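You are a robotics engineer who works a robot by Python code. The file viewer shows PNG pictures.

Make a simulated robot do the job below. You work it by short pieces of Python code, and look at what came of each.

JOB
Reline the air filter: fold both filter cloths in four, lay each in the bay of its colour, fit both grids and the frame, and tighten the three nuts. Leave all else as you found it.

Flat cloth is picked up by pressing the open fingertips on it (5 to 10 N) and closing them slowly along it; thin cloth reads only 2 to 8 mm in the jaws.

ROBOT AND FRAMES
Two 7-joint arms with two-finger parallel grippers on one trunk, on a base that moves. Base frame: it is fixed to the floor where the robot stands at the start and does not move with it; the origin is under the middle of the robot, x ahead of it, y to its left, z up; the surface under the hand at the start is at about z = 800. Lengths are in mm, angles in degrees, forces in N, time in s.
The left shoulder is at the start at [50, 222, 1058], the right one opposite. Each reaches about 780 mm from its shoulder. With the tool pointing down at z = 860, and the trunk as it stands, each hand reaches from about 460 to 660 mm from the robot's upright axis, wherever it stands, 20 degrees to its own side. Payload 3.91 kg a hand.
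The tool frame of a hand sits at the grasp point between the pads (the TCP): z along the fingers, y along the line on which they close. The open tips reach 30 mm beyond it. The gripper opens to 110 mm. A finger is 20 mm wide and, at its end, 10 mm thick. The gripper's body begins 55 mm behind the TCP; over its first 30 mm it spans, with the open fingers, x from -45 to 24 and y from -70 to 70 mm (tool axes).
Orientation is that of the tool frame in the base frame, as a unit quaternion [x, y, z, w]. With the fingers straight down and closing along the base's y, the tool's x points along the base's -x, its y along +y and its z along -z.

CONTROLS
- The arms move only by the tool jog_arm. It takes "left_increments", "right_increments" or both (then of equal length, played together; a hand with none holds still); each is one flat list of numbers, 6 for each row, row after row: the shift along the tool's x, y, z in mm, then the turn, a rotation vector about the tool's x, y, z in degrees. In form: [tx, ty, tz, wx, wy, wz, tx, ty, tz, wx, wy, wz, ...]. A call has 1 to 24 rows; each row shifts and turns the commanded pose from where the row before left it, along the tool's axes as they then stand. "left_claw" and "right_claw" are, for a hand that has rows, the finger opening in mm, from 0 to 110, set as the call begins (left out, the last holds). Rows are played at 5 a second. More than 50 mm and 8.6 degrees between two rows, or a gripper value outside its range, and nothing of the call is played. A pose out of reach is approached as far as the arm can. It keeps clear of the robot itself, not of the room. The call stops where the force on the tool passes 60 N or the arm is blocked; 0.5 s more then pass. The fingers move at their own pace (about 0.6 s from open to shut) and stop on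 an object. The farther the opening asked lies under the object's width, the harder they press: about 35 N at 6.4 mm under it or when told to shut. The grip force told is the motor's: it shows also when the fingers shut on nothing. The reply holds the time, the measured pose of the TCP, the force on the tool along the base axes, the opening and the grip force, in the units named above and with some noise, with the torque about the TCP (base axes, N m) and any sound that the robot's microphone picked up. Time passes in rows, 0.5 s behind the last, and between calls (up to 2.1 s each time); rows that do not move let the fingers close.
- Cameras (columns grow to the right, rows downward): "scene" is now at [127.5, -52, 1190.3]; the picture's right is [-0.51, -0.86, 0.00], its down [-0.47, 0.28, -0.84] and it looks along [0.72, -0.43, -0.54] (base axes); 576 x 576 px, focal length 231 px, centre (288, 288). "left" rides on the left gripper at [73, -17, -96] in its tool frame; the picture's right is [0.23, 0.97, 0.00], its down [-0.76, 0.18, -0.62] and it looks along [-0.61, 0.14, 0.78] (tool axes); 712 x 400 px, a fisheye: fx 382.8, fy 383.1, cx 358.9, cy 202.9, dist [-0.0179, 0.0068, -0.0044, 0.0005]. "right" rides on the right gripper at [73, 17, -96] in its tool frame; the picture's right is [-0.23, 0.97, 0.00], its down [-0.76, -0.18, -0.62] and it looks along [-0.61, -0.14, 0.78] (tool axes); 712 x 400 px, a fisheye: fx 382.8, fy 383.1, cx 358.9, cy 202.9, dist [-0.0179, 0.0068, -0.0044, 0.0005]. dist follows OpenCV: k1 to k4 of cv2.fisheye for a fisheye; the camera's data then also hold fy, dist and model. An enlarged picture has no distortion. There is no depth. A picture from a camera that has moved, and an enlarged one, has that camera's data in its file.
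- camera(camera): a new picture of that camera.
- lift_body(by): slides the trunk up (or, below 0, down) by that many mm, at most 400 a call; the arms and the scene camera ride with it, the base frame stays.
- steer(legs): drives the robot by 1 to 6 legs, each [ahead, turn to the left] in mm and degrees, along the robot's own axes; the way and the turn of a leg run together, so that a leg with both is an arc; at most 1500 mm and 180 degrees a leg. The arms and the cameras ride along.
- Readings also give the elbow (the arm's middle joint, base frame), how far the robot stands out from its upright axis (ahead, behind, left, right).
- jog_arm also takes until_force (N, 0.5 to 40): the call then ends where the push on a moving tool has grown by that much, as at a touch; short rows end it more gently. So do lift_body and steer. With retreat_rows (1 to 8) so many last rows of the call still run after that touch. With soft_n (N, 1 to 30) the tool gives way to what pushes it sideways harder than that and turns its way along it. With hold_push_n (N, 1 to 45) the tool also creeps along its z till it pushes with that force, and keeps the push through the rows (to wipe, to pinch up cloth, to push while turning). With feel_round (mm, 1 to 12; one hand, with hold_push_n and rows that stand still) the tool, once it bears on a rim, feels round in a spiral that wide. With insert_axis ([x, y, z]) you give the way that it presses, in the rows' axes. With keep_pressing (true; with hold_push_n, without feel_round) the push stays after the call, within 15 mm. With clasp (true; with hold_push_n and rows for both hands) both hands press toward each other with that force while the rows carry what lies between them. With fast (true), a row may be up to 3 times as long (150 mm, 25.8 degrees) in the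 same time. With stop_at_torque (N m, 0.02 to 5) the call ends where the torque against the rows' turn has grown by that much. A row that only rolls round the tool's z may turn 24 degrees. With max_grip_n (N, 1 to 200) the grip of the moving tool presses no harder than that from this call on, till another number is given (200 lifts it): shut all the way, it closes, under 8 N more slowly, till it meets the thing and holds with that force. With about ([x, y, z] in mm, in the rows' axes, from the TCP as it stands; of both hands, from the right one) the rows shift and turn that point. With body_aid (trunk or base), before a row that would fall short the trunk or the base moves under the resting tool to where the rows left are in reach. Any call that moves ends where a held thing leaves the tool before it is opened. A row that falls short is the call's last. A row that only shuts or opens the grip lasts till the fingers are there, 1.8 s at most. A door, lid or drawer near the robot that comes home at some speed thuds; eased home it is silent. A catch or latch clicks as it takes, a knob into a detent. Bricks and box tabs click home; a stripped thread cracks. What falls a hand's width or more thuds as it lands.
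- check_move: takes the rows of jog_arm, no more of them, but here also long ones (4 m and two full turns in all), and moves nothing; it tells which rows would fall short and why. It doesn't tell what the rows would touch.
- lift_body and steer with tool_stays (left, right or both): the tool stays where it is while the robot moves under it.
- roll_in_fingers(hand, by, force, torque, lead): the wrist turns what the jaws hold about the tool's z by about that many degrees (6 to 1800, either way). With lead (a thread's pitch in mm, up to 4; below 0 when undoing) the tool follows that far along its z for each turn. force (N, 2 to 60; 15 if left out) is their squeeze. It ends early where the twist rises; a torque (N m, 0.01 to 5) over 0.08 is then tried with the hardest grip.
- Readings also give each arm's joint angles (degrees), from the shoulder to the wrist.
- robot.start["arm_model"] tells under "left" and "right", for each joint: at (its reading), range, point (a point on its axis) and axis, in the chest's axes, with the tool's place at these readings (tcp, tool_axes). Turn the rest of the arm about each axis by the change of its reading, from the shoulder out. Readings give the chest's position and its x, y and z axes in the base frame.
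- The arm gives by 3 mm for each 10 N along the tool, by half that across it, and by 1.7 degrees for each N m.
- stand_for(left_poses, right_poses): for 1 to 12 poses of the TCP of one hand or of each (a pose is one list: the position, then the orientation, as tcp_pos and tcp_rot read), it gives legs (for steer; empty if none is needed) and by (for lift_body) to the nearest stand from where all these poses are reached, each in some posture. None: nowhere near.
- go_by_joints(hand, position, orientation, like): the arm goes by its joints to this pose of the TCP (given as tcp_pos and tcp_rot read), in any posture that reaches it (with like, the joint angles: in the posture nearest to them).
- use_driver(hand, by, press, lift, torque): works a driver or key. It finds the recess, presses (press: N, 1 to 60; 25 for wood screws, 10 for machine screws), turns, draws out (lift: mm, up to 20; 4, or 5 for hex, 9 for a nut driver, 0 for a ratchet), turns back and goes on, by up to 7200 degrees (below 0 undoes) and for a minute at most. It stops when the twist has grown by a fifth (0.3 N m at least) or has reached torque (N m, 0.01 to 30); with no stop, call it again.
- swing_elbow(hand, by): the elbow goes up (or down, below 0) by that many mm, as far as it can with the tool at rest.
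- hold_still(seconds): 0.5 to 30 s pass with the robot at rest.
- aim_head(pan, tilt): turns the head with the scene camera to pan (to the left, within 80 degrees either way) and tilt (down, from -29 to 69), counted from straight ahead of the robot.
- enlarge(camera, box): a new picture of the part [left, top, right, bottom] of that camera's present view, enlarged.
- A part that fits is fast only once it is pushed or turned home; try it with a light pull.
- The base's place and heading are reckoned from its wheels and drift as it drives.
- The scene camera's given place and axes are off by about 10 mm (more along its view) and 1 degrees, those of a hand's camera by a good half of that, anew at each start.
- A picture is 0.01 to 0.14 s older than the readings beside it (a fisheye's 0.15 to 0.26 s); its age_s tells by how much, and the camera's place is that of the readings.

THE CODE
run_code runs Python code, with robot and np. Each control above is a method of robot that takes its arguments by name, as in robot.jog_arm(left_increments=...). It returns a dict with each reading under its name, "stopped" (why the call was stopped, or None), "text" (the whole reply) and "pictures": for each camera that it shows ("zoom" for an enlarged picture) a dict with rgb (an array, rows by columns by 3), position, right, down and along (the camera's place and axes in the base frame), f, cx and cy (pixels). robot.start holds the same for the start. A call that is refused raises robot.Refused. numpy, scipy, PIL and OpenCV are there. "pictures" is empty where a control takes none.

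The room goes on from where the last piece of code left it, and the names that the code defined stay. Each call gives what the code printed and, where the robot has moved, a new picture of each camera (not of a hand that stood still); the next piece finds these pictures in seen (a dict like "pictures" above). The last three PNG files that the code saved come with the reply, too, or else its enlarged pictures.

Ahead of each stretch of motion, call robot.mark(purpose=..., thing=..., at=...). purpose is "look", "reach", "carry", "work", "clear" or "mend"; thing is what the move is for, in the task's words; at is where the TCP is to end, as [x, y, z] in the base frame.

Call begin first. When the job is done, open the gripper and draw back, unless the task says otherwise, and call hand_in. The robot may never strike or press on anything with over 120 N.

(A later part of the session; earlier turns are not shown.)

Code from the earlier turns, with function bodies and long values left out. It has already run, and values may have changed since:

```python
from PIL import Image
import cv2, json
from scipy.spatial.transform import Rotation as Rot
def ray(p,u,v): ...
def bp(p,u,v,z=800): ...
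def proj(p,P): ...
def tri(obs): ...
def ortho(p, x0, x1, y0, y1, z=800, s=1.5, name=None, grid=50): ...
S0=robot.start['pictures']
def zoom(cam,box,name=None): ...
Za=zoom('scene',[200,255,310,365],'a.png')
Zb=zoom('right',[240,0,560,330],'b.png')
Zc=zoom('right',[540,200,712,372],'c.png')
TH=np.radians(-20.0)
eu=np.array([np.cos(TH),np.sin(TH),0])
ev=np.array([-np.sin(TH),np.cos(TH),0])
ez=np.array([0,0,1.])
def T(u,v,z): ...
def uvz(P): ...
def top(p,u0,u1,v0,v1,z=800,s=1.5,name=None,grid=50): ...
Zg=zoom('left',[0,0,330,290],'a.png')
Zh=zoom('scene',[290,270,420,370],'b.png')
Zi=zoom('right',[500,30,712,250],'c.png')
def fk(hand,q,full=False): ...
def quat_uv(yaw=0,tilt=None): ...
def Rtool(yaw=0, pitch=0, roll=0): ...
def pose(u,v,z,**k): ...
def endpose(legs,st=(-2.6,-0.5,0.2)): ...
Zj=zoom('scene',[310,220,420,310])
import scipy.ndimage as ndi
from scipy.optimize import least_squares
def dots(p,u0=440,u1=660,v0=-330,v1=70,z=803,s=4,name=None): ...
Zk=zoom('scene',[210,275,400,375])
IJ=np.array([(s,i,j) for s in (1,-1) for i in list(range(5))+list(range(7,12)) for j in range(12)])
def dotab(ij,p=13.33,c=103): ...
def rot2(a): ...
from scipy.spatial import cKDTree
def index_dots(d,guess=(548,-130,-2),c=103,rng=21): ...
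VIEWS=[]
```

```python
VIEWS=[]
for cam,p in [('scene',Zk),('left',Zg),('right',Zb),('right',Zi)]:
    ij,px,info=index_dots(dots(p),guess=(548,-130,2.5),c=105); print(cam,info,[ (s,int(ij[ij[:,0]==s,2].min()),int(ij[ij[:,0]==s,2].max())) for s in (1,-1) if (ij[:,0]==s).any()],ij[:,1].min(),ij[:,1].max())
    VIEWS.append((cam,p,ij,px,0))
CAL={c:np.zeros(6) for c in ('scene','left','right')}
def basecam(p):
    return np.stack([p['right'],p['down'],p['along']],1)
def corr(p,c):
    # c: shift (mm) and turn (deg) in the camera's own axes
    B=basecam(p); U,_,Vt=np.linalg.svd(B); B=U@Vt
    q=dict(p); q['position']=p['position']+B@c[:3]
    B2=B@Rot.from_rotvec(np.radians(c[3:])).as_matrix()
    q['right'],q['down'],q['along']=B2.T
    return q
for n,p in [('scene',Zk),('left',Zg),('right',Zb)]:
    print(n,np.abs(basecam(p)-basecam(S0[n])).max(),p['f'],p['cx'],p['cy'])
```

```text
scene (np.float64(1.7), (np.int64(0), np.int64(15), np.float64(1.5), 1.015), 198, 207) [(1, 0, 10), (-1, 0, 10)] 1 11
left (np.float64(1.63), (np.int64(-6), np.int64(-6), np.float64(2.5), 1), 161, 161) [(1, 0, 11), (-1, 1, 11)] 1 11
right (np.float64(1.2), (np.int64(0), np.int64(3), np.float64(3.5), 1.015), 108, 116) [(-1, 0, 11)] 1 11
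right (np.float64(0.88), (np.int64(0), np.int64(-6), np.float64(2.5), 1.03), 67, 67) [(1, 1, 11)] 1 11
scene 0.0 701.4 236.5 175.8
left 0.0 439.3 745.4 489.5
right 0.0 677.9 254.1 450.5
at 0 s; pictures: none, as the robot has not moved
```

```python
VIEWS=[]
for cam,p in [('scene',Zk),('left',Zg),('right',Zb),('right',Zi)]:
    ij,px,info=index_dots(dots(p),guess=(548,-130,2.5),c=100); print(cam,info,[ (s,int(ij[ij[:,0]==s,2].min()),int(ij[ij[:,0]==s,2].max())) for s in (1,-1) if (ij[:,0]==s).any()],ij[:,1].min(),ij[:,1].max())
    VIEWS.append((cam,p,ij,px,0))
def boxpt(B,a,b,z):
    ab=np.stack([np.asarray(a,float),np.asarray(b,float)],-1)@rot2(B[2]).T+B[:2]
    return ab[...,0:1]*eu+ab[...,1:2]*ev+np.asarray(z,float)[...,None]*ez
EXTRA=[]
def bundle(verbose=True,extra=None):
    ns=max(v[4] for v in VIEWS)+1
    keys=sorted({(v[0],tuple(np.round(v[1]['position'],0))) for v in VIEWS})
    def unpack(x):
        return dict(scene=x[0:6],left=x[6:12],right=x[12:18]),x[18],x[19],x[20],x[21:21+3*ns].reshape(ns,3),x[21+3*ns:].reshape(-1,6)
    def res(x):
        C,zf,p,c,Bs,E=unpack(x); out=[]
        for cam,pic,ij,px,st in VIEWS:
            ab=dotab(ij,p,c); P=boxpt(Bs[st],ab[:,0],ab[:,1],np.full(len(ab),zf))
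            k=keys.index((cam,tuple(np.round(pic['position'],0))))
            out.append(((proj(corr(pic,C[cam]+E[k]),P)-px)/0.5).ravel())
        out+= [C['scene']/[6,6,10,.7,.7,.7],C['left']/[3.5,3.5,5,.4,.4,.4],C['right']/[3.5,3.5,5,.4,.4,.4],[(zf-803)/5],(E/[.5,.5,.5,.08,.08,.08]).ravel()]
        if extra: out.append(extra(C,zf))
        return np.concatenate(out)
    x0=np.concatenate([CAL['scene'],CAL['left'],CAL['right'],[803,13.33,100],np.tile([548,-130,2.5],ns),np.zeros(6*len(keys))])
    s=least_squares(res,x0,loss='soft_l1')
    C,zf,p,c,Bs,E=unpack(s.x); sd=np.sqrt(np.diag(np.linalg.inv(s.jac.T@s.jac)))
    if verbose:
        with np.printoptions(precision=2):
            for i,k in enumerate(C): print(k,C[k],'+-',sd[6*i:6*i+6])
            print('zf,p,c',s.x[18:21],sd[18:21],'box',Bs,sd[21:24],'rms px',np.sqrt(np.mean(s.fun**2))*0.5); print('E',np.abs(E).max(0))
    return C,zf,p,c,Bs
C,zf,pp,cc,Bs=bundle()
```

```text
scene (np.float64(1.65), (np.int64(0), np.int64(21), np.float64(1.5), 1), 189, 207) [(1, 0, 10), (-1, 0, 9)] 1 11
left (np.float64(1.09), (np.int64(-6), np.int64(-12), np.float64(2.5), 0.985), 152, 161) [(1, 1, 11), (-1, 1, 11)] 1 11
right (np.float64(0.65), (np.int64(0), np.int64(0), np.float64(3.5), 1.03), 116, 116) [(1, 1, 3), (-1, 0, 11)] 1 11
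right (np.float64(0.75), (np.int64(0), np.int64(15), np.float64(3.5), 1.015), 67, 67) [(1, 0, 10)] 1 11
scene [25.26 -5.6   2.3  -0.24  0.73 -0.87] +- [4.48 5.28 5.02 0.1  0.32 0.21]
left [ 1.11  5.49 -2.25  0.4  -0.06 -0.31] +- [3.28 7.02 3.94 0.1  0.23 0.29]
right [  0.51 -15.41   7.69  -1.83  -2.08  -0.18] +- [3.26 6.75 4.12 0.15 0.26 0.28]
zf,p,c [803.18  13.32 101.19] [4.05 0.19 1.46] box [[ 547.71 -144.35    2.63]] [7.68 3.37 0.36] rms px 2.456111011975091
E [0.04 0.07 0.04 0.02 0.02 0.01]
at 0 s; pictures: none, as the robot has not moved
```

```python
def index_dots(d,guess=(548,-130,2.5),c=100,rng=20,force=None):
    ab=dotab(IJ,13.333,c); tree=cKDTree(ab); sols={}
    for yaw in (guess[2]-1,guess[2]+1):
        for du in np.arange(-rng,rng+1,4):
            for dv in np.arange(-rng,rng+1,4):
                q=((d[:,:2]-[guess[0]+du,guess[1]+dv])@rot2(yaw))
                X=np.c_[q,np.ones(len(q))]
                for th in (5,4,3,2,1.5):
                    e,ix=tree.query(q); ok=e<th
                    if ok.sum()<8: break
                    A=np.linalg.lstsq(X[ok],ab[ix[ok]],rcond=None)[0]; q=X@A
                e,ix=tree.query(q); ok=e<1.3
                if ok.sum()<8: continue
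                cen=np.linalg.lstsq(np.c_[ab[ix[ok]],np.ones(ok.sum())],d[ok,:2],rcond=None)[0][2]
                key=tuple(np.round(cen/6))
                sc=ok.sum()-0.05*np.linalg.norm(cen-guess[:2])
                if key not in sols or sc>sols[key][0]: sols[key]=(sc,ix,ok,cen,e[ok].mean())
    s,ix,ok,cen,e=max(sols.values(),key=lambda t:t[0])
    ij=IJ[ix[ok]]
    return ij,d[ok,2:4],(np.round(cen,1),round(float(e),2),int(ok.sum()),len(d),[(s,int(ij[ij[:,0]==s,2].min()),int(ij[ij[:,0]==s,2].max())) for s in (1,-1) if (ij[:,0]==s).any()])
VIEWS=[]
for cam,p in [('scene',Zk),('left',Zg),('right',Zb),('right',Zi)]:
    ij,px,info=index_dots(dots(p)); print(cam,info)
    VIEWS.append((cam,p,ij,px,0))
C,zf,pp,cc,Bs=bundle()
```

```text
scene (array([ 549. , -122.3]), 0.44, 207, 207, [(1, 0, 11), (-1, 0, 10)])
left (array([ 541.7, -128.4]), 0.3, 161, 161, [(1, 0, 11), (-1, 0, 10)])
right (array([ 548.6, -130.5]), 0.2, 116, 116, [(1, 1, 3), (-1, 0, 11)])
right (array([ 548.5, -129.2]), 0.12, 67, 67, [(1, 1, 11)])
scene [ 2.56  0.14 -2.53 -0.07  0.56 -0.83] +- [3.14 2.7  4.92 0.09 0.29 0.2 ]
left [-0.22  2.67 -3.61  0.21  0.06 -0.4 ] +- [2.99 3.15 3.76 0.09 0.21 0.27]
right [ 0.55 -2.06  5.24  0.37 -0.04  0.39] +- [3.16 3.07 3.89 0.09 0.21 0.27]
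zf,p,c [802.84  13.35 100.88] [3.93 0.15 1.15] box [[ 546.32 -132.3     2.68]] [4.16 2.78 0.33] rms px 0.15590408009814394
E [0.02 0.04 0.04 0.01 0.01 0.01]
at 0 s; pictures: none, as the robot has not moved
```

```python
CAL=C
ST=dict(robot.start)
def upd(r):
    global ST
    ST={**ST,**{k:v for k,v in r.items() if k!='pictures'}}
    return r
def brief(r):
    s='t=%.1f stop=%s'%(r['clock'],r['stopped'])
    for h in ('left','right'):
        s+='\n %s uvz %s F %s w %.1f g %.1f q %s'%(h,uvz(r[h+'_tcp_pos']),uvz(r[h+'_wrist_force']),r[h+'_gripper_width'],r[h+'_grip_force'],np.round(r[h+'_joint angles']))
    x,y,hd=r['robot x, y, heading']; s+='\n base uv %s head %.1f chest z %.1f'%(uvz([x,y,0])[:2],hd+20,r['chest position'][2])
    print(s)
robot.mark(purpose='reach',thing='white filter cloth',at=[631,87,1008])
r=upd(robot.steer(legs=[[235,15]])); print(r['text']); brief(r)
```

```text
clock: 2.0
left_tcp_pos: [626.5, 90.1, 1008.3]
left_tcp_rot: [-0.135, 0.991, -0.001, 0.0]
left_wrist_force: [-0.3, -0.6, 0.6]
left_torque: [0.03, -0.01, -0.03]
left_gripper_width: 110.1
left_grip_force: 0.1
left_joint angles: [96.4, 2.6, -70.7, 83.1, 94.3, -110.2, 82.5]
left_elbow: [506.1, 330.2, 1096.9]
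right_tcp_pos: [692.2, -281.6, 1003.7]
right_tcp_rot: [-0.135, 0.991, 0.001, 0.0]
right_wrist_force: [-0.1, -0.3, -0.1]
right_torque: [-0.05, 0.02, -0.05]
right_gripper_width: 110.1
right_grip_force: 0.0
right_joint angles: [-6.5, 114.5, 13.6, 102.7, 115.1, -90.6, 17.2]
right_elbow: [440.7, -422.4, 1179.9]
trunk travel left (down, up): [-300.0, 182.0]
robot x, y, heading: [229.0, 29.9, 15.7]
stands out: [446.0, 293.0, 293.0, 559.0]
chest position: [225.9, 29.3, 1058.9]
chest axes: [[0.9635, 0.2677, -0.0003], [-0.2677, 0.9635, -0.0001], [0.0002, 0.0001, 1.0]]
head pan, tilt: [-30.7, 33.0]
t=2.0 stop=None
 left uvz [ 557.9  298.9 1008.3] F [-0.1 -0.7  0.6] w 110.1 g 0.1 q [  96.    3.  -71.   83.   94. -110.   82.]
 right uvz [ 746.8  -27.9 1003.7] F [ 0.  -0.3 -0.1] w 110.1 g 0.0 q [ -6. 114.  14. 103. 115. -91.  17.]
 base uv [205.  106.4] head 35.7 chest z 1058.9
at 2 s; pictures: scene, right, left
```

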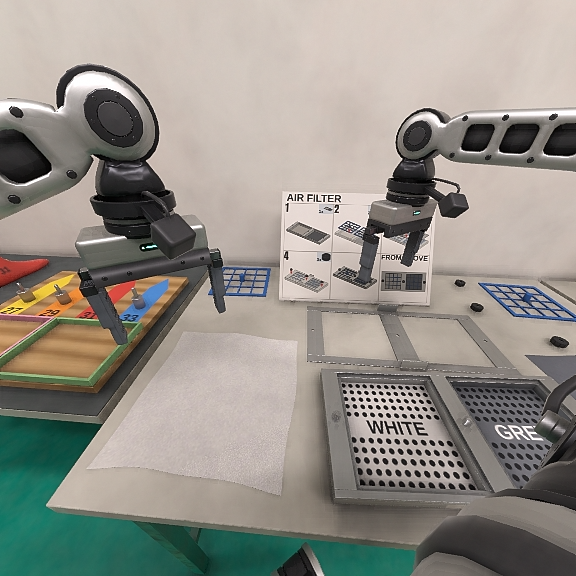

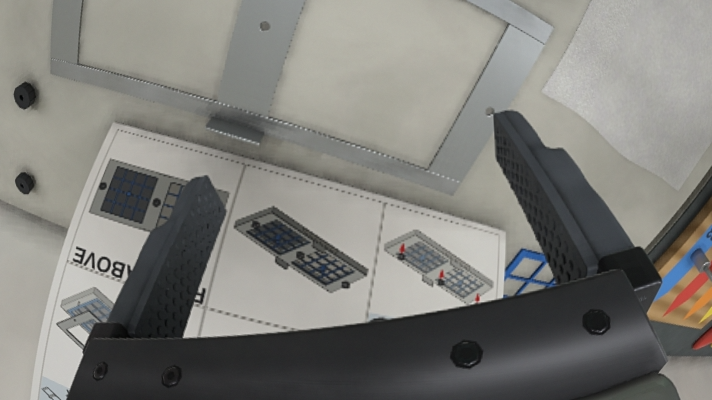

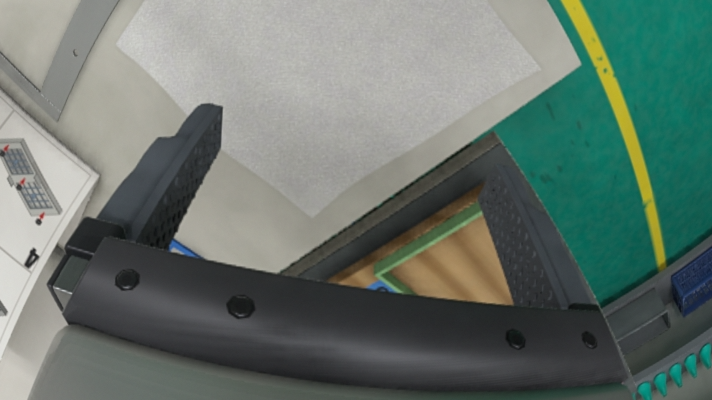

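```python
def cc_(cam,p): return corr(p,CAL[cam])
A_sc=seen['scene']; A_r=seen['right']; A_l=seen['left']
A_box=zoom('scene',[310,340,540,520])
ij,px,info=index_dots(dots(A_box)); print(info)
VIEWS.append(('scene',A_box,ij,px,1))
C,zf,pp,cc,Bs=bundle(); CAL=C
A_cl=zoom('scene',[70,290,320,520])
top(cc_('scene',A_cl),400,790,90,500,800,2.2,'a.png')
A_card=zoom('scene',[275,185,440,310],'b.png')
A_g=zoom('scene',[195,245,285,315],'c.png')
```

```text
(array([ 543.8, -117.8]), 0.33, 162, 163, [(1, 0, 11), (-1, 1, 10)])
scene [ 2.52  0.32 -2.46 -0.06  0.57 -0.84] +- [3.14 2.68 4.92 0.07 0.29 0.19]
left [-0.23  2.7  -3.65  0.21  0.06 -0.4 ] +- [2.99 3.15 3.76 0.09 0.21 0.27]
right [ 0.53 -2.02  5.21  0.37 -0.04  0.39] +- [3.16 3.06 3.89 0.09 0.21 0.27]
zf,p,c [802.89  13.35 100.88] [3.93 0.15 1.15] box [[ 546.34 -132.3     2.68]
 [ 545.05 -131.85    3.2 ]] [4.15 2.78 0.33] rms px 0.15565256576572623
E [0.02 0.12 0.09 0.01 0.   0.01]
at 2 s; pictures: a.png, b.png, c.png
```

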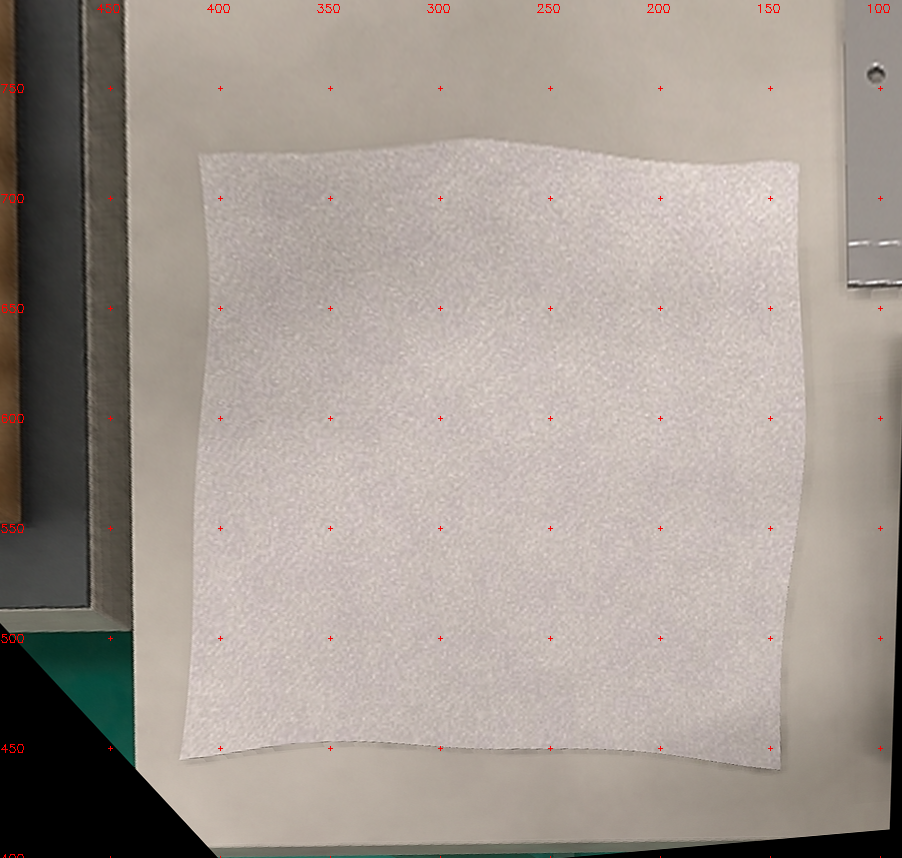

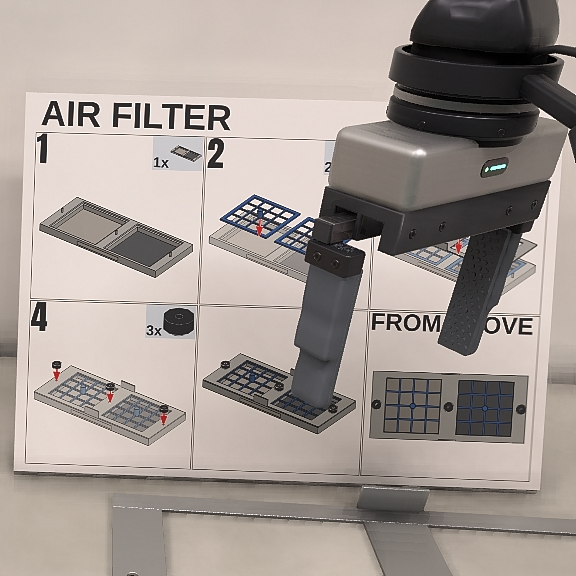

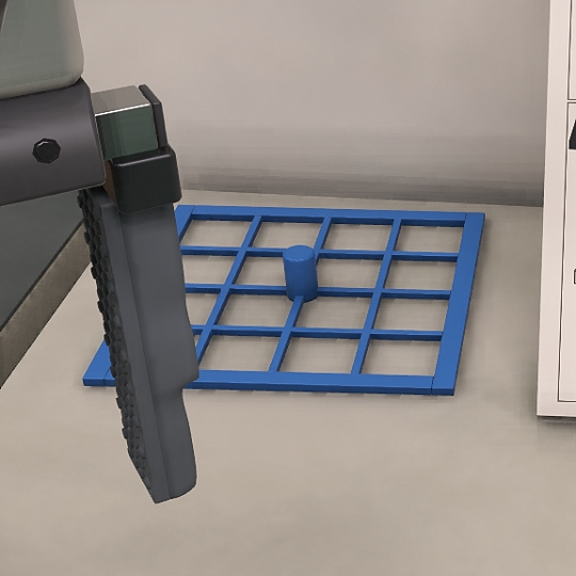

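```python
A_lz=zoom('left',[90,0,600,330])
top(cc_('left',A_l),400,790,90,500,800,2.2,'a.png')
top(cc_('scene',A_sc),400,1120,-650,500,802,0.95,'b.png')
A_rz=zoom('right',[0,0,600,260])
top(cc_('right',A_r),620,1050,-420,200,802,1.7,'c.png')
```

```text
at 2 s; pictures: a.png, b.png, c.png
```

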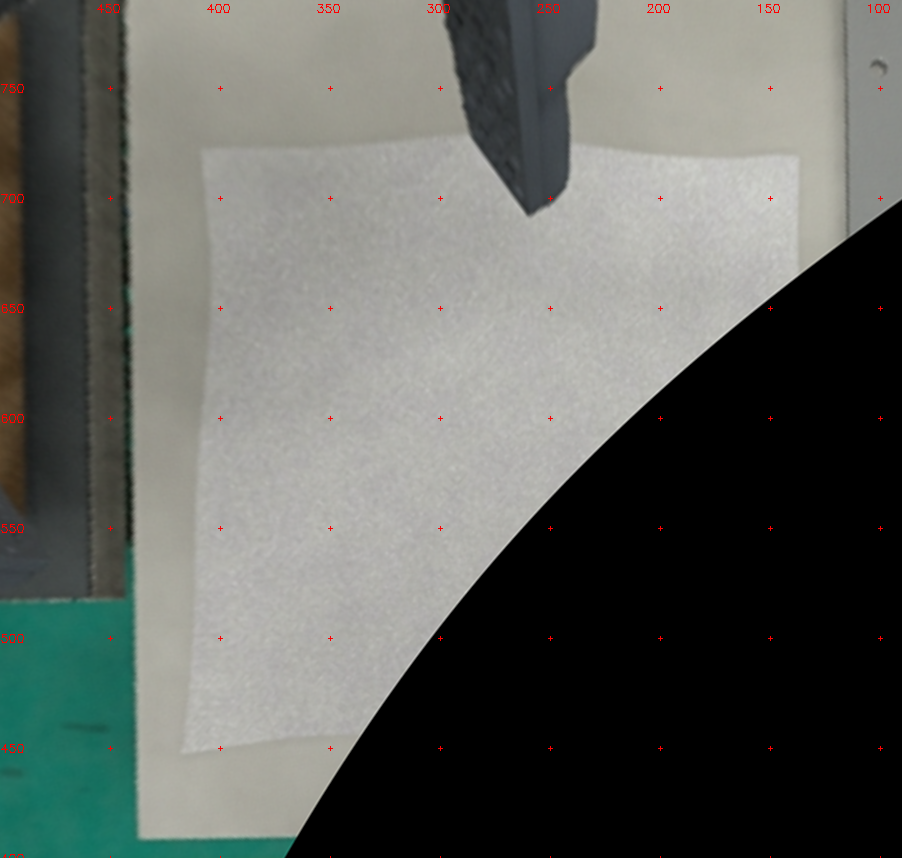

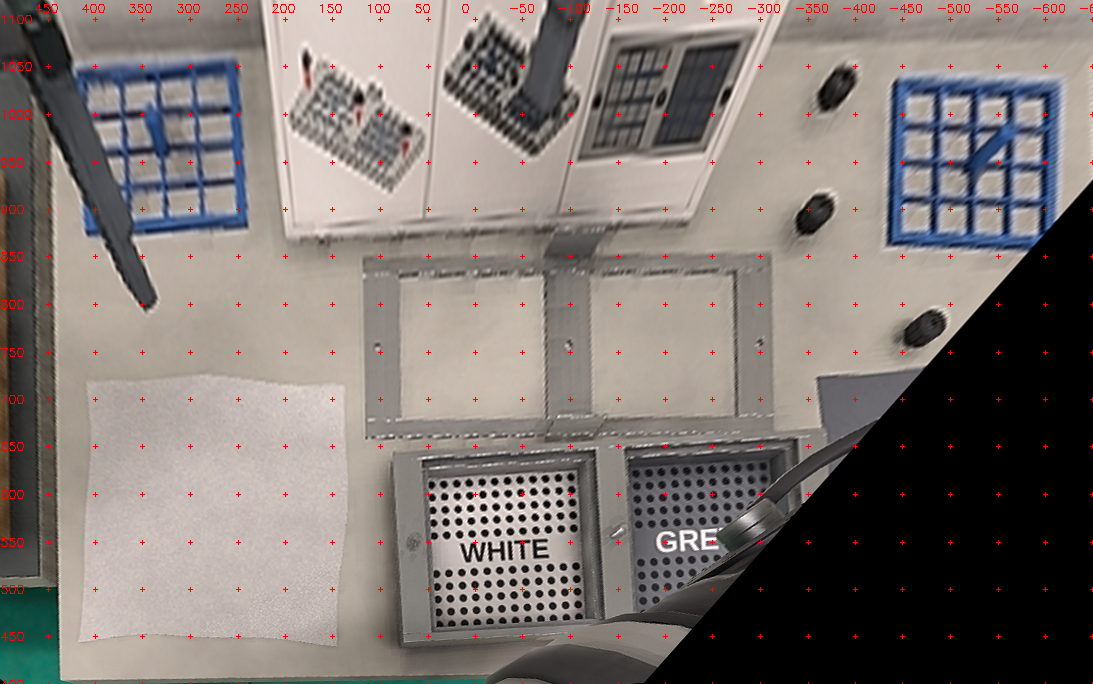

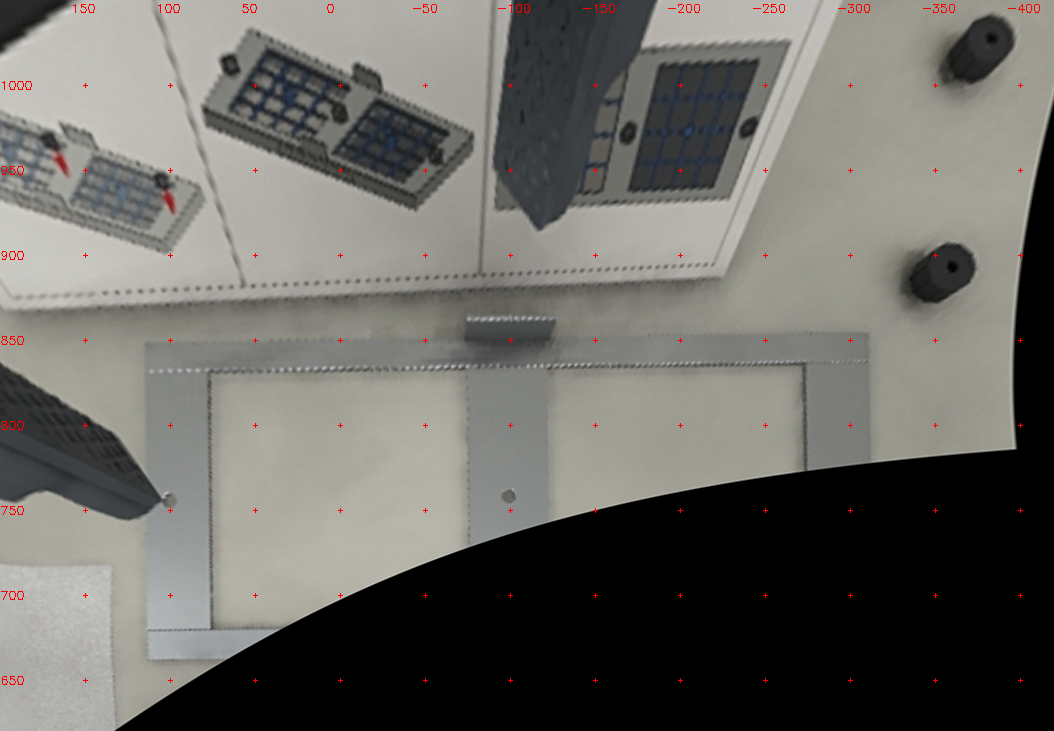

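```python
from scipy.interpolate import PchipInterpolator, CubicSpline
from scipy.spatial.transform import Slerp
def cur(h): return np.array(ST[h+'_tcp_pos'],float),Rot.from_quat(ST[h+'_tcp_rot'])
def rows_from(P,R):
    out=[]
    for k in range(1,len(P)):
        out+=list(R[k-1].inv().apply(P[k]-P[k-1]))+list(np.degrees((R[k-1].inv()*R[k]).as_rotvec()))
    return [float(round(x,3)) for x in out]
def path(h,wps,n,start=None,ease=0.6,keys=None):
    """wps: list of (uvz, Rot or None); smooth path through them in n rows"""
    P0,R0=start if start is not None else cur(h)
    Ps=[P0]+[T(*w[0]) for w in wps]; Rs=[R0]
    for w in wps: Rs.append(w[1] if w[1] is not None else Rs[-1])
    Ps=np.array(Ps)
    if keys is None:
        d=[max(np.linalg.norm(Ps[i+1]-Ps[i])/50,np.degrees((Rs[i].inv()*Rs[i+1]).magnitude())/8.6,1e-3) for i in range(len(wps))]
        keys=np.concatenate([[0],np.cumsum(d)])/np.sum(d)
    t=np.linspace(0,1,n+1); s=(1-ease)*t+ease*(0.5-0.5*np.cos(np.pi*t)); s=np.clip(s,0,1)
    P=PchipInterpolator(keys,uvz(Ps))(s); P=P[:,0:1]*eu+P[:,1:2]*ev+P[:,2:3]*ez
    R=Slerp(keys,Rot.concatenate(Rs))(s)
    return rows_from(P,R)
def lim(rows):
    a=np.array(rows).reshape(-1,6); return len(a),round(np.linalg.norm(a[:,:3],axis=1).max(),1),round(np.linalg.norm(a[:,3:],axis=1).max(),1)
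def jog(L=None,R=None,lc=None,rc=None,quiet=False,**k):
    a={}
    if L is not None: a['left_increments']=L
    if R is not None: a['right_increments']=R
    if lc is not None: a['left_claw']=lc
    if rc is not None: a['right_claw']=rc
    r=upd(robot.jog_arm(**a,**k))
    if not quiet:
        brief(r)
        ex=[l for l in r['text'].split('\n') if not any(l.startswith(p) for p in ('clock','left_','right_','trunk travel','robot x','stands out','chest ','head pan'))]
        if ex: print(' >',' | '.join(ex))
    return r
def chk(L=None,R=None):
    a={}
    if L is not None: a['left_increments']=L
    if R is not None: a['right_increments']=R
    print([lim(x) for x in (L,R) if x is not None], robot.check_move(**a)['text'])
def Z(n): return [0.0]*(6*n)
L=path('left',[((582.5,395,858),Rtool(90))],12)
R=path('right',[((620,125,940),Rtool(75)),((581,149.5,858),Rtool(90))],12)
chk(L,R)
```

```text
[(12, np.float64(20.0), np.float64(6.0)), (12, np.float64(31.8), np.float64(6.2))] every row is in reach
at 2 s; pictures: scene
```

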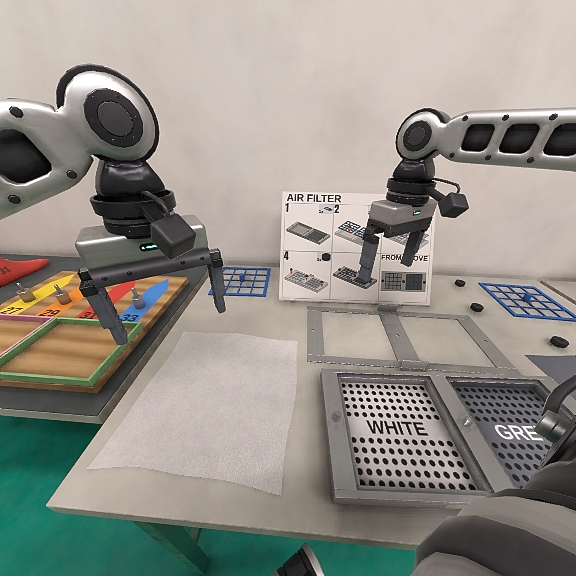

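```python
A_fr=zoom('scene',[295,285,525,390]); A_rg=zoom('scene',[450,265,576,355])
robot.mark(purpose='reach',thing='white filter cloth',at=list(T(582.5,395,858)))
r=jog(L,R,36,36)
```

```text
t=4.8 stop=None
 left uvz [580.7 395.4 858. ] F [ 0.5  1.  -0.6] w 36.1 g 0.2 q [ 87.  13. -88.  80.  87. -91. 122.]
 right uvz [580.3 150.2 858.2] F [-0.2  0.5  0.4] w 35.9 g 0.0 q [-49. 139.  41. 130. 104. -58.  17.]
 base uv [204.3 103.9] head 35.4 chest z 1059.0
 > left joints allow a turn about the tool's z of: [290.0, -50.0] | right joints allow a turn about the tool's z of: [160.0, -190.0]
at 5 s; pictures: scene, right, left, 048_zoom.png, 049_zoom.png
```

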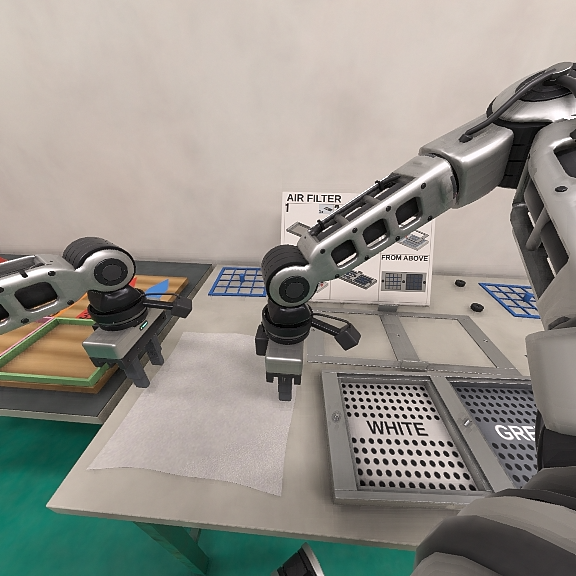

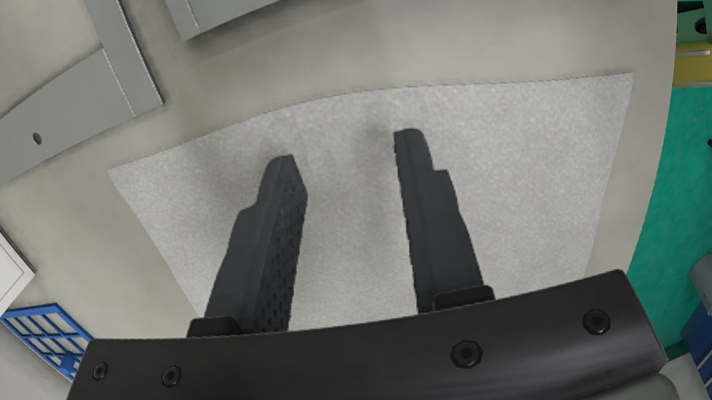

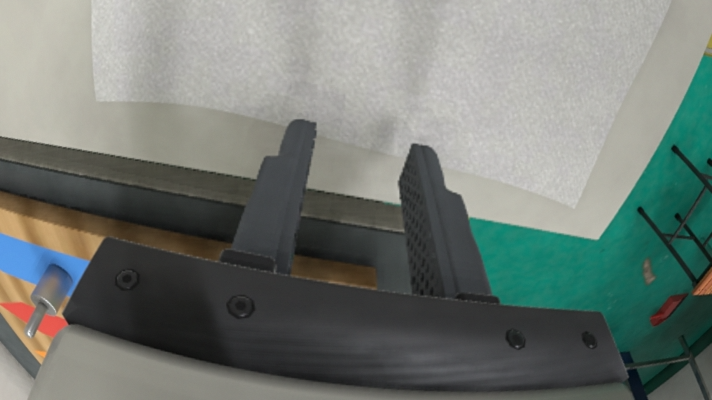

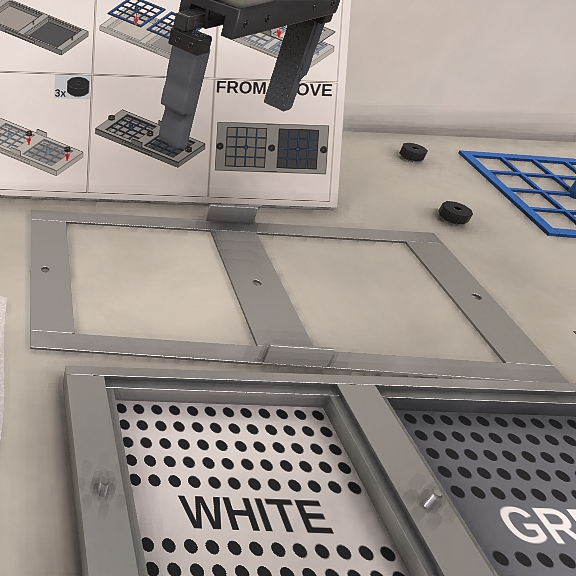

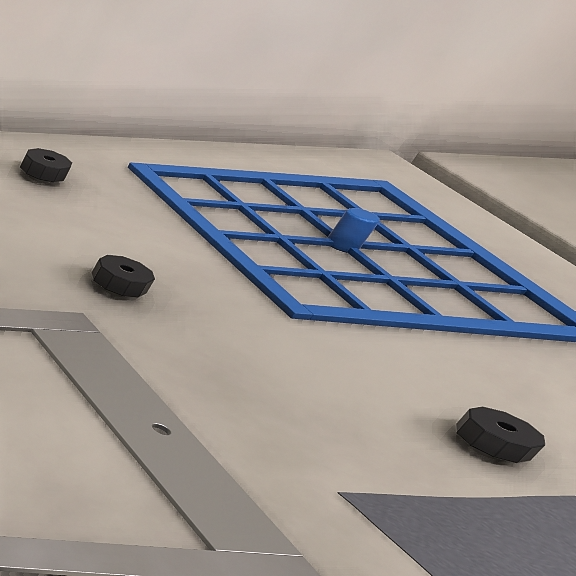

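```python
def overlay(im,u1,v1,s,pts,col=(0,200,0),closed=True):
    q=np.array([[(v1-p[1])*s,(u1-p[0])*s] for p in pts]); cv2.polylines(im,[np.round(q).astype(np.int32)],closed,col,1)
def foot(h,w=None):
    P,R=cur(h); w=ST[h+'_gripper_width'] if w is None else w
    return [[uvz(P+R.apply([x,sg*y,30])) for x,y in [(-10,w/2),(10,w/2),(10,w/2+10),(-10,w/2+10)]] for sg in (1,-1)]
def topf(cam,p,u0,u1,v0,v1,z,s,name=None,grid=50):
    im=top(cc_(cam,p),u0,u1,v0,v1,z,s,grid=grid)
    for h in ('left','right'):
        for f in foot(h): overlay(im,u1,v1,s,f)
    if name: Image.fromarray(im).save(name)
    return im
H1=dict(seen)
a=topf('left',seen['left'],400,780,280,460,801,2.2); b=topf('right',seen['right'],400,780,60,260,801,2.2)
Image.fromarray(np.hstack([a,b])).save('a.png')
H1s=zoom('scene',[70,230,370,510],'b.png')
print(ST['chest position'],ST['left_tcp_rot'],ST['right_tcp_rot'])
```

```text
[226.3, 29.2, 1059.0] [-0.575, 0.818, 0.002, 0.001] [-0.573, 0.82, 0.0, -0.001]
at 5 s; pictures: a.png, b.png
```

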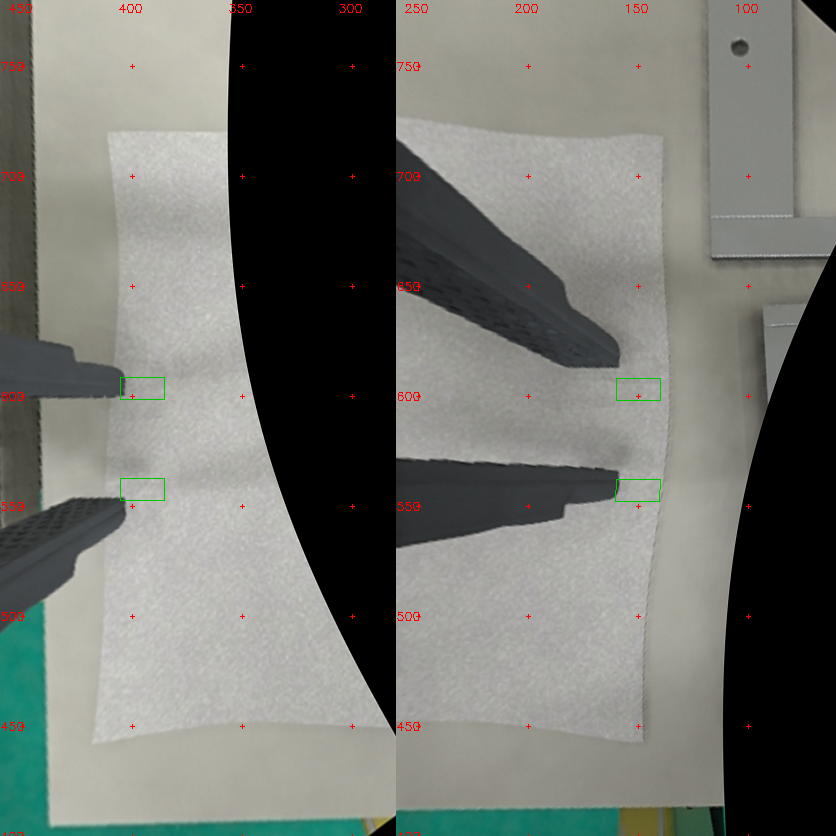

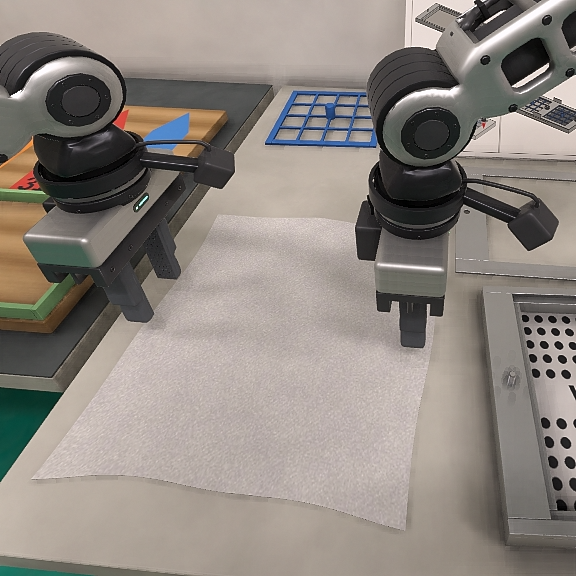

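```python
robot.mark(purpose='reach',thing='white filter cloth',at=list(T(582.5,395,831)))
L=path('left',[((582.5,395,835),Rtool(90))],3); R=path('right',[((582,152,835),Rtool(90))],3)
r=jog(L,R,until_force=5)
r=jog(Z(5),Z(5),hold_push_n=7)
```

```text
t=6.3 stop=None
 left uvz [584.5 394.6 833.6] F [ 0.1 -0.5  0.3] w 36.1 g 0.0 q [ 85.  13. -89.  79.  85. -89. 121.]
 right uvz [581.3 150.6 834.1] F [ 0.2 -0.2 -0.1] w 35.9 g 0.0 q [-53. 140.  39. 129.  99. -54.  19.]
 base uv [204.3 103.9] head 35.4 chest z 1059.0
 > left joints allow a turn about the tool's z of: [290.0, -50.0] | right joints allow a turn about the tool's z of: [150.0, -190.0]
t=7.4 stop=None
 left uvz [584.4 394.8 832.9] F [-1.6  0.8  8.1] w 36.1 g 0.0 q [ 84.  13. -89.  79.  85. -89. 120.]
 right uvz [582.3 151.4 832.1] F [ 0.6 -1.3  7.9] w 35.9 g 0.0 q [-53. 141.  39. 128.  99. -54.  19.]
 base uv [204.3 103.9] head 35.4 chest z 1059.1
 > left joints allow a turn about the tool's z of: [290.0, -50.0] | right joints allow a turn about the tool's z of: [150.0, -190.0]
at 7 s; pictures: scene, right, left
```

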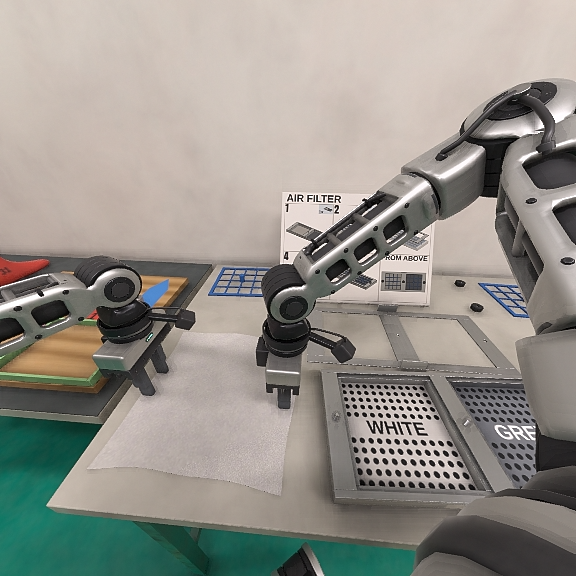

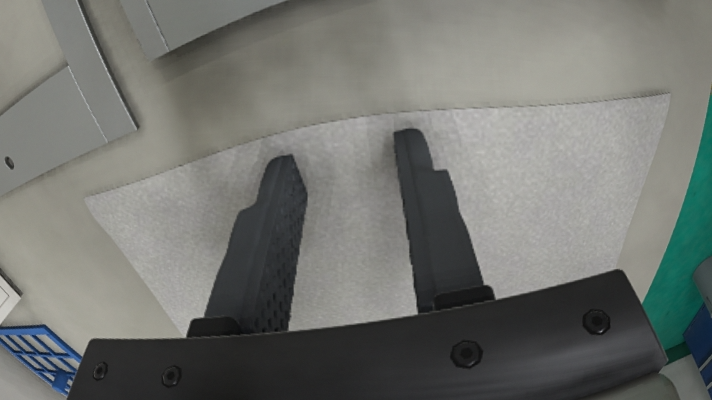

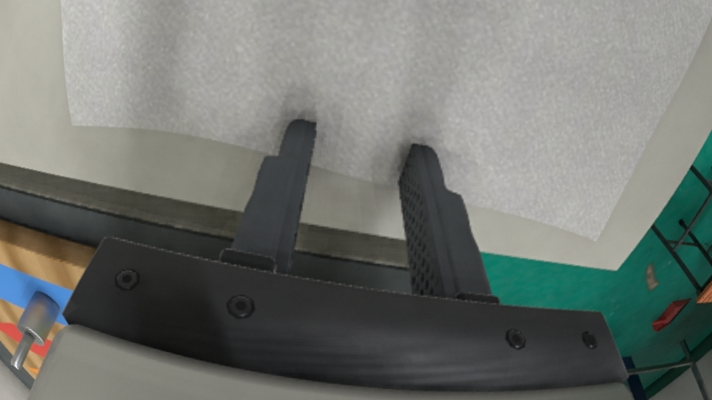

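```python
H2=dict(seen)
robot.mark(purpose='work',thing='white filter cloth',at=list(T(583,395,832)))
r=jog(Z(8),Z(8),0,0,hold_push_n=7,max_grip_n=30)
```

```text
t=10.4 stop=None
 left uvz [584.3 394.5 832.3] F [-0.1  0.7  7. ] w 2.7 g 28.0 q [ 84.  13. -89.  80.  84. -88. 121.]
 right uvz [580.7 152.8 830.9] F [-0.2  0.2  7.1] w 2.0 g 34.9 q [-53. 141.  39. 129.  98. -54.  19.]
 base uv [204.3 103.9] head 35.4 chest z 1059.0
 > left joints allow a turn about the tool's z of: [290.0, -50.0] | right joints allow a turn about the tool's z of: [150.0, -190.0]
at 10 s; pictures: scene, right, left
```

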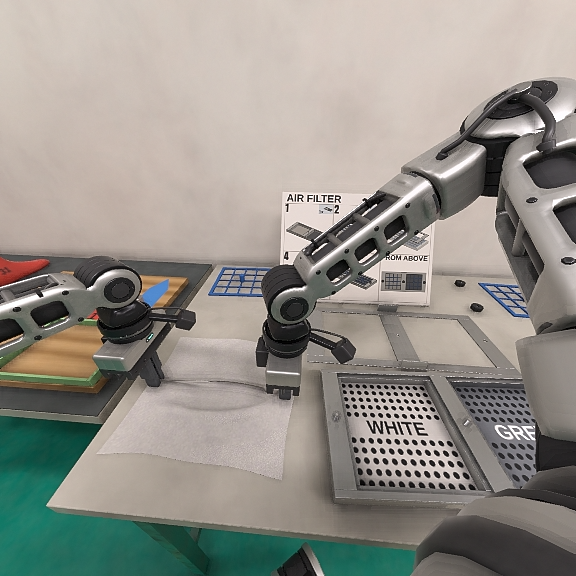

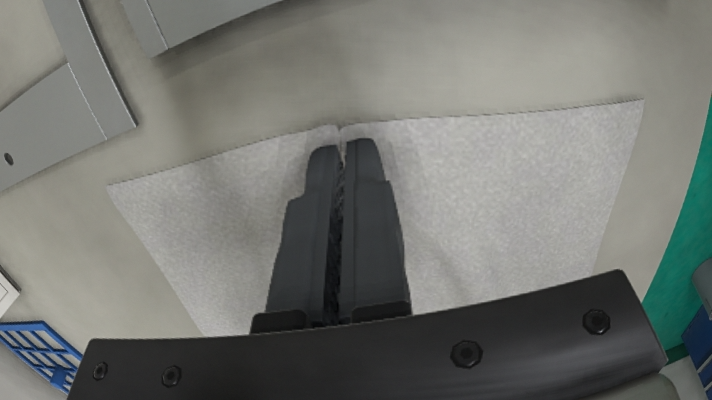

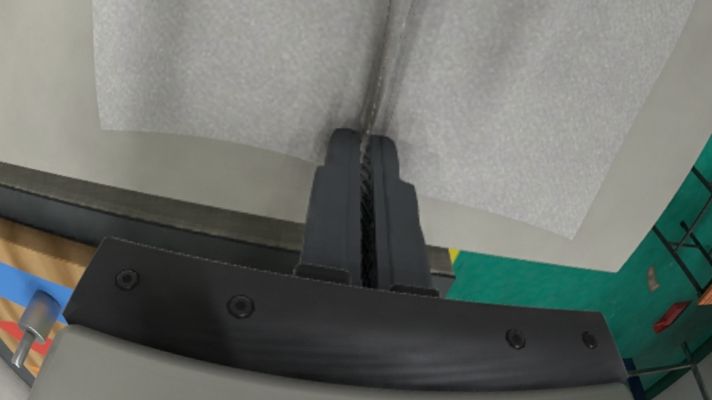

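```python
p=zoom('scene',[85,310,315,490],'a.png')
p=zoom('left',[260,0,480,220],'b.png')
p=zoom('right',[250,70,430,250],'c.png')
```

```text
at 10 s; pictures: a.png, b.png, c.png
```

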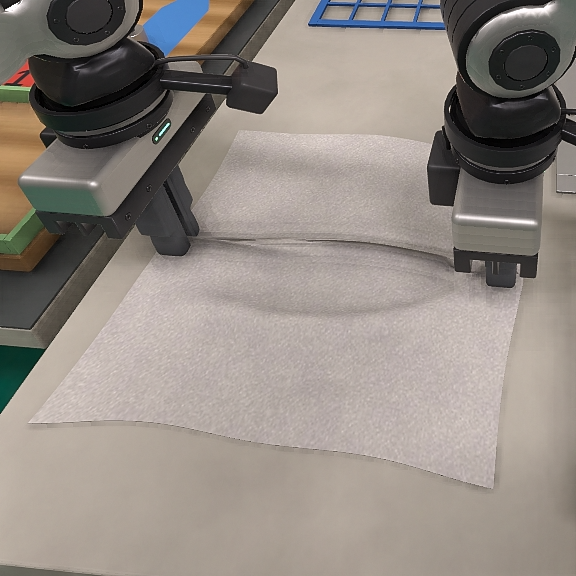

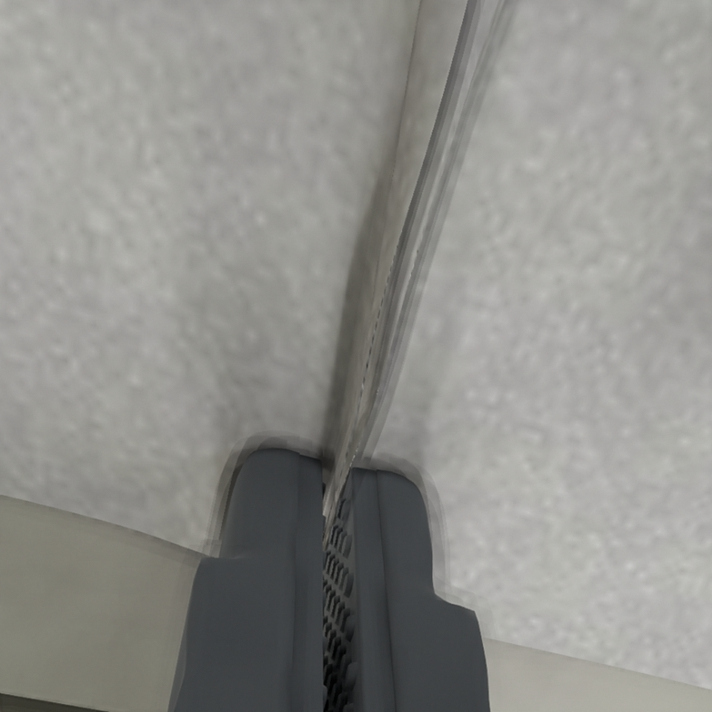

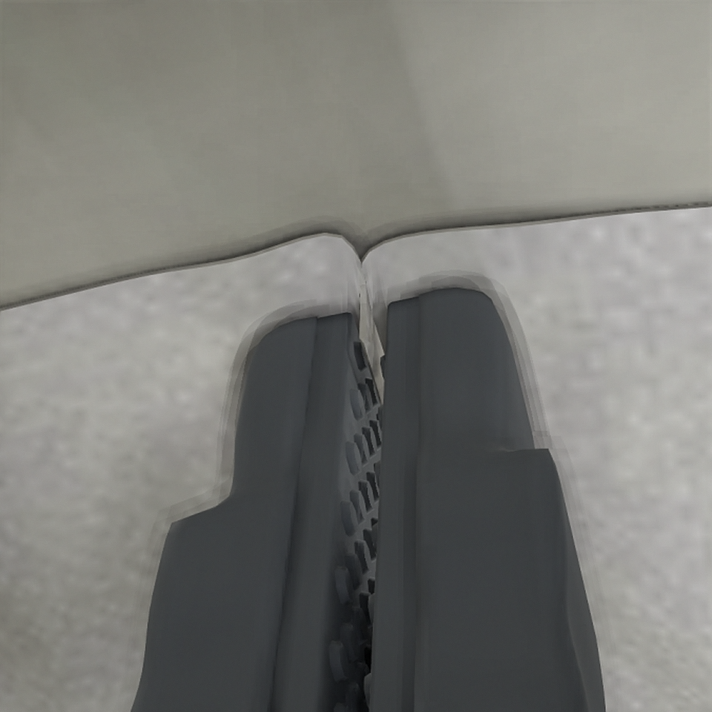

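```python
robot.mark(purpose='work',thing='white filter cloth',at=list(T(520,395,965)))
L=path('left',[((578,394.5,880),Rtool(90)),((545,394.5,945),Rtool(90)),((515,394.5,968),Rtool(90))],12)
R=path('right',[((576,152.5,879),Rtool(90)),((545,152.5,945),Rtool(90)),((515,152.5,968),Rtool(90))],12)
chk(L,R)
r=jog(L,R)
p=zoom('scene',[40,230,340,530],'a.png')
```

```text
[(12, np.float64(18.3), np.float64(0.1)), (12, np.float64(18.4), np.float64(0.2))] every row is in reach
t=13.4 stop=None
 left uvz [514.6 395.8 962.5] F [-0.5  0.4  0.3] w 2.7 g 28.5 q [  96.   23.  -80.   97.   98. -102.  129.]
 right uvz [517.1 151.9 966.8] F [ 0.6 -0.6  0.1] w 2.0 g 34.9 q [-37. 138.  57. 134. 124. -71.  21.]
 base uv [204.3 103.9] head 35.4 chest z 1059.2
 > left joints allow a turn about the tool's z of: [300.0, -40.0] | right joints allow a turn about the tool's z of: [160.0, -200.0]
at 14 s; pictures: scene, right, left, a.png
```

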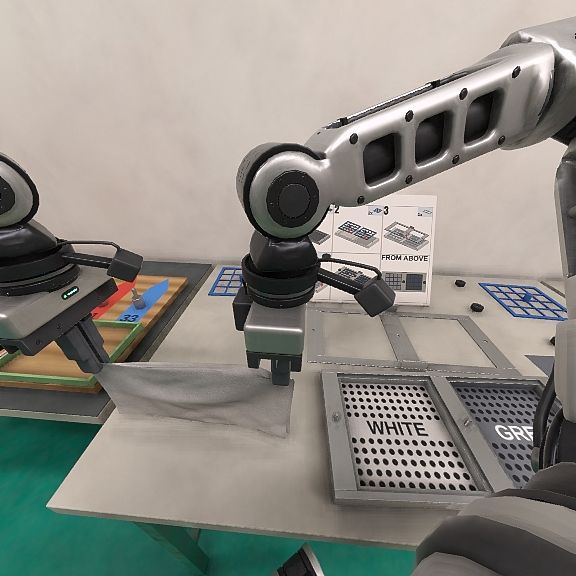

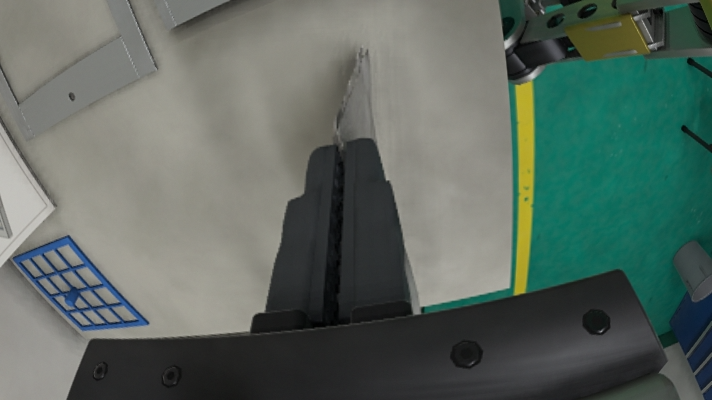

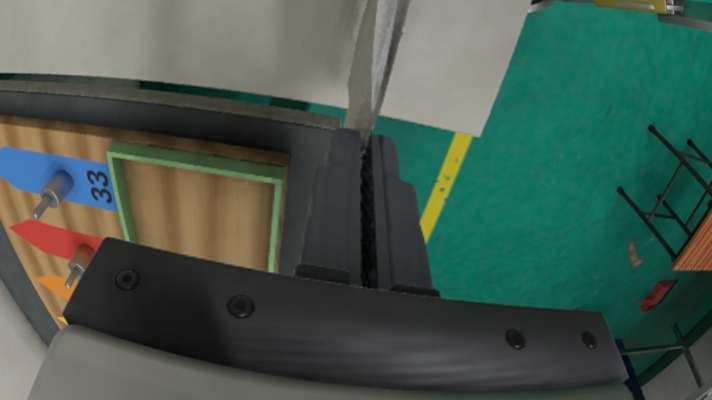

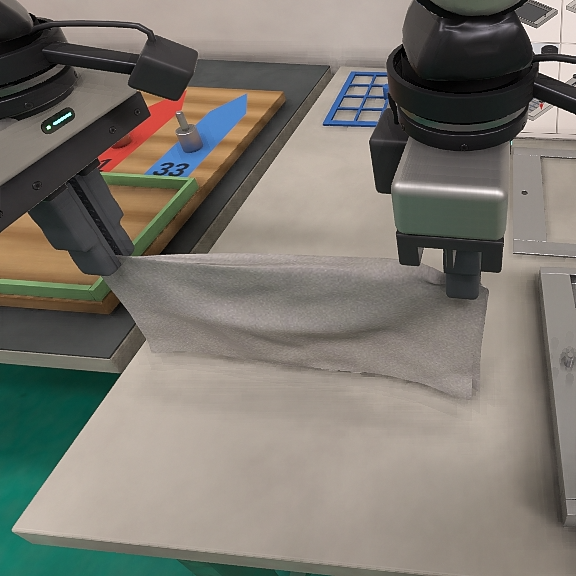

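```python
def side_u(p,u,v0,v1,z0,z1,s=2.5,name=None,grid=25):
    zs=np.arange(z1,z0,-1/s); vs=np.arange(v1,v0,-1/s)
    Zz,V=np.meshgrid(zs,vs,indexing='ij')
    P=u*eu+V[...,None]*ev+Zz[...,None]*ez
    uv=proj(p,P).astype(np.float32)
    im=np.ascontiguousarray(cv2.remap(p['rgb'],uv[...,0],uv[...,1],cv2.INTER_CUBIC))
    for z in range(int(np.ceil(z0/grid))*grid,int(z1),grid):
        r=int(round((z1-z)*s)); cv2.putText(im,str(z),(0,r+4),0,0.4,(255,0,0),1)
        for y in range(int(np.ceil(v0/grid))*grid,int(v1),grid):
            cv2.drawMarker(im,(int(round((v1-y)*s)),r),(255,0,0),cv2.MARKER_CROSS,5,1)
    for y in range(int(np.ceil(v0/grid))*grid,int(v1),grid):
        cv2.putText(im,str(y),(int(round((v1-y)*s))-14,12),0,0.4,(255,0,0),1)
    if name: Image.fromarray(im).save(name)
    return im
p=zoom('scene',[85,330,305,460])
side_u(cc_('scene',p),516,110,440,780,980,3,'a.png')
p=zoom('right',[290,30,430,170],'b.png')
```

```text
at 14 s; pictures: a.png, b.png
```

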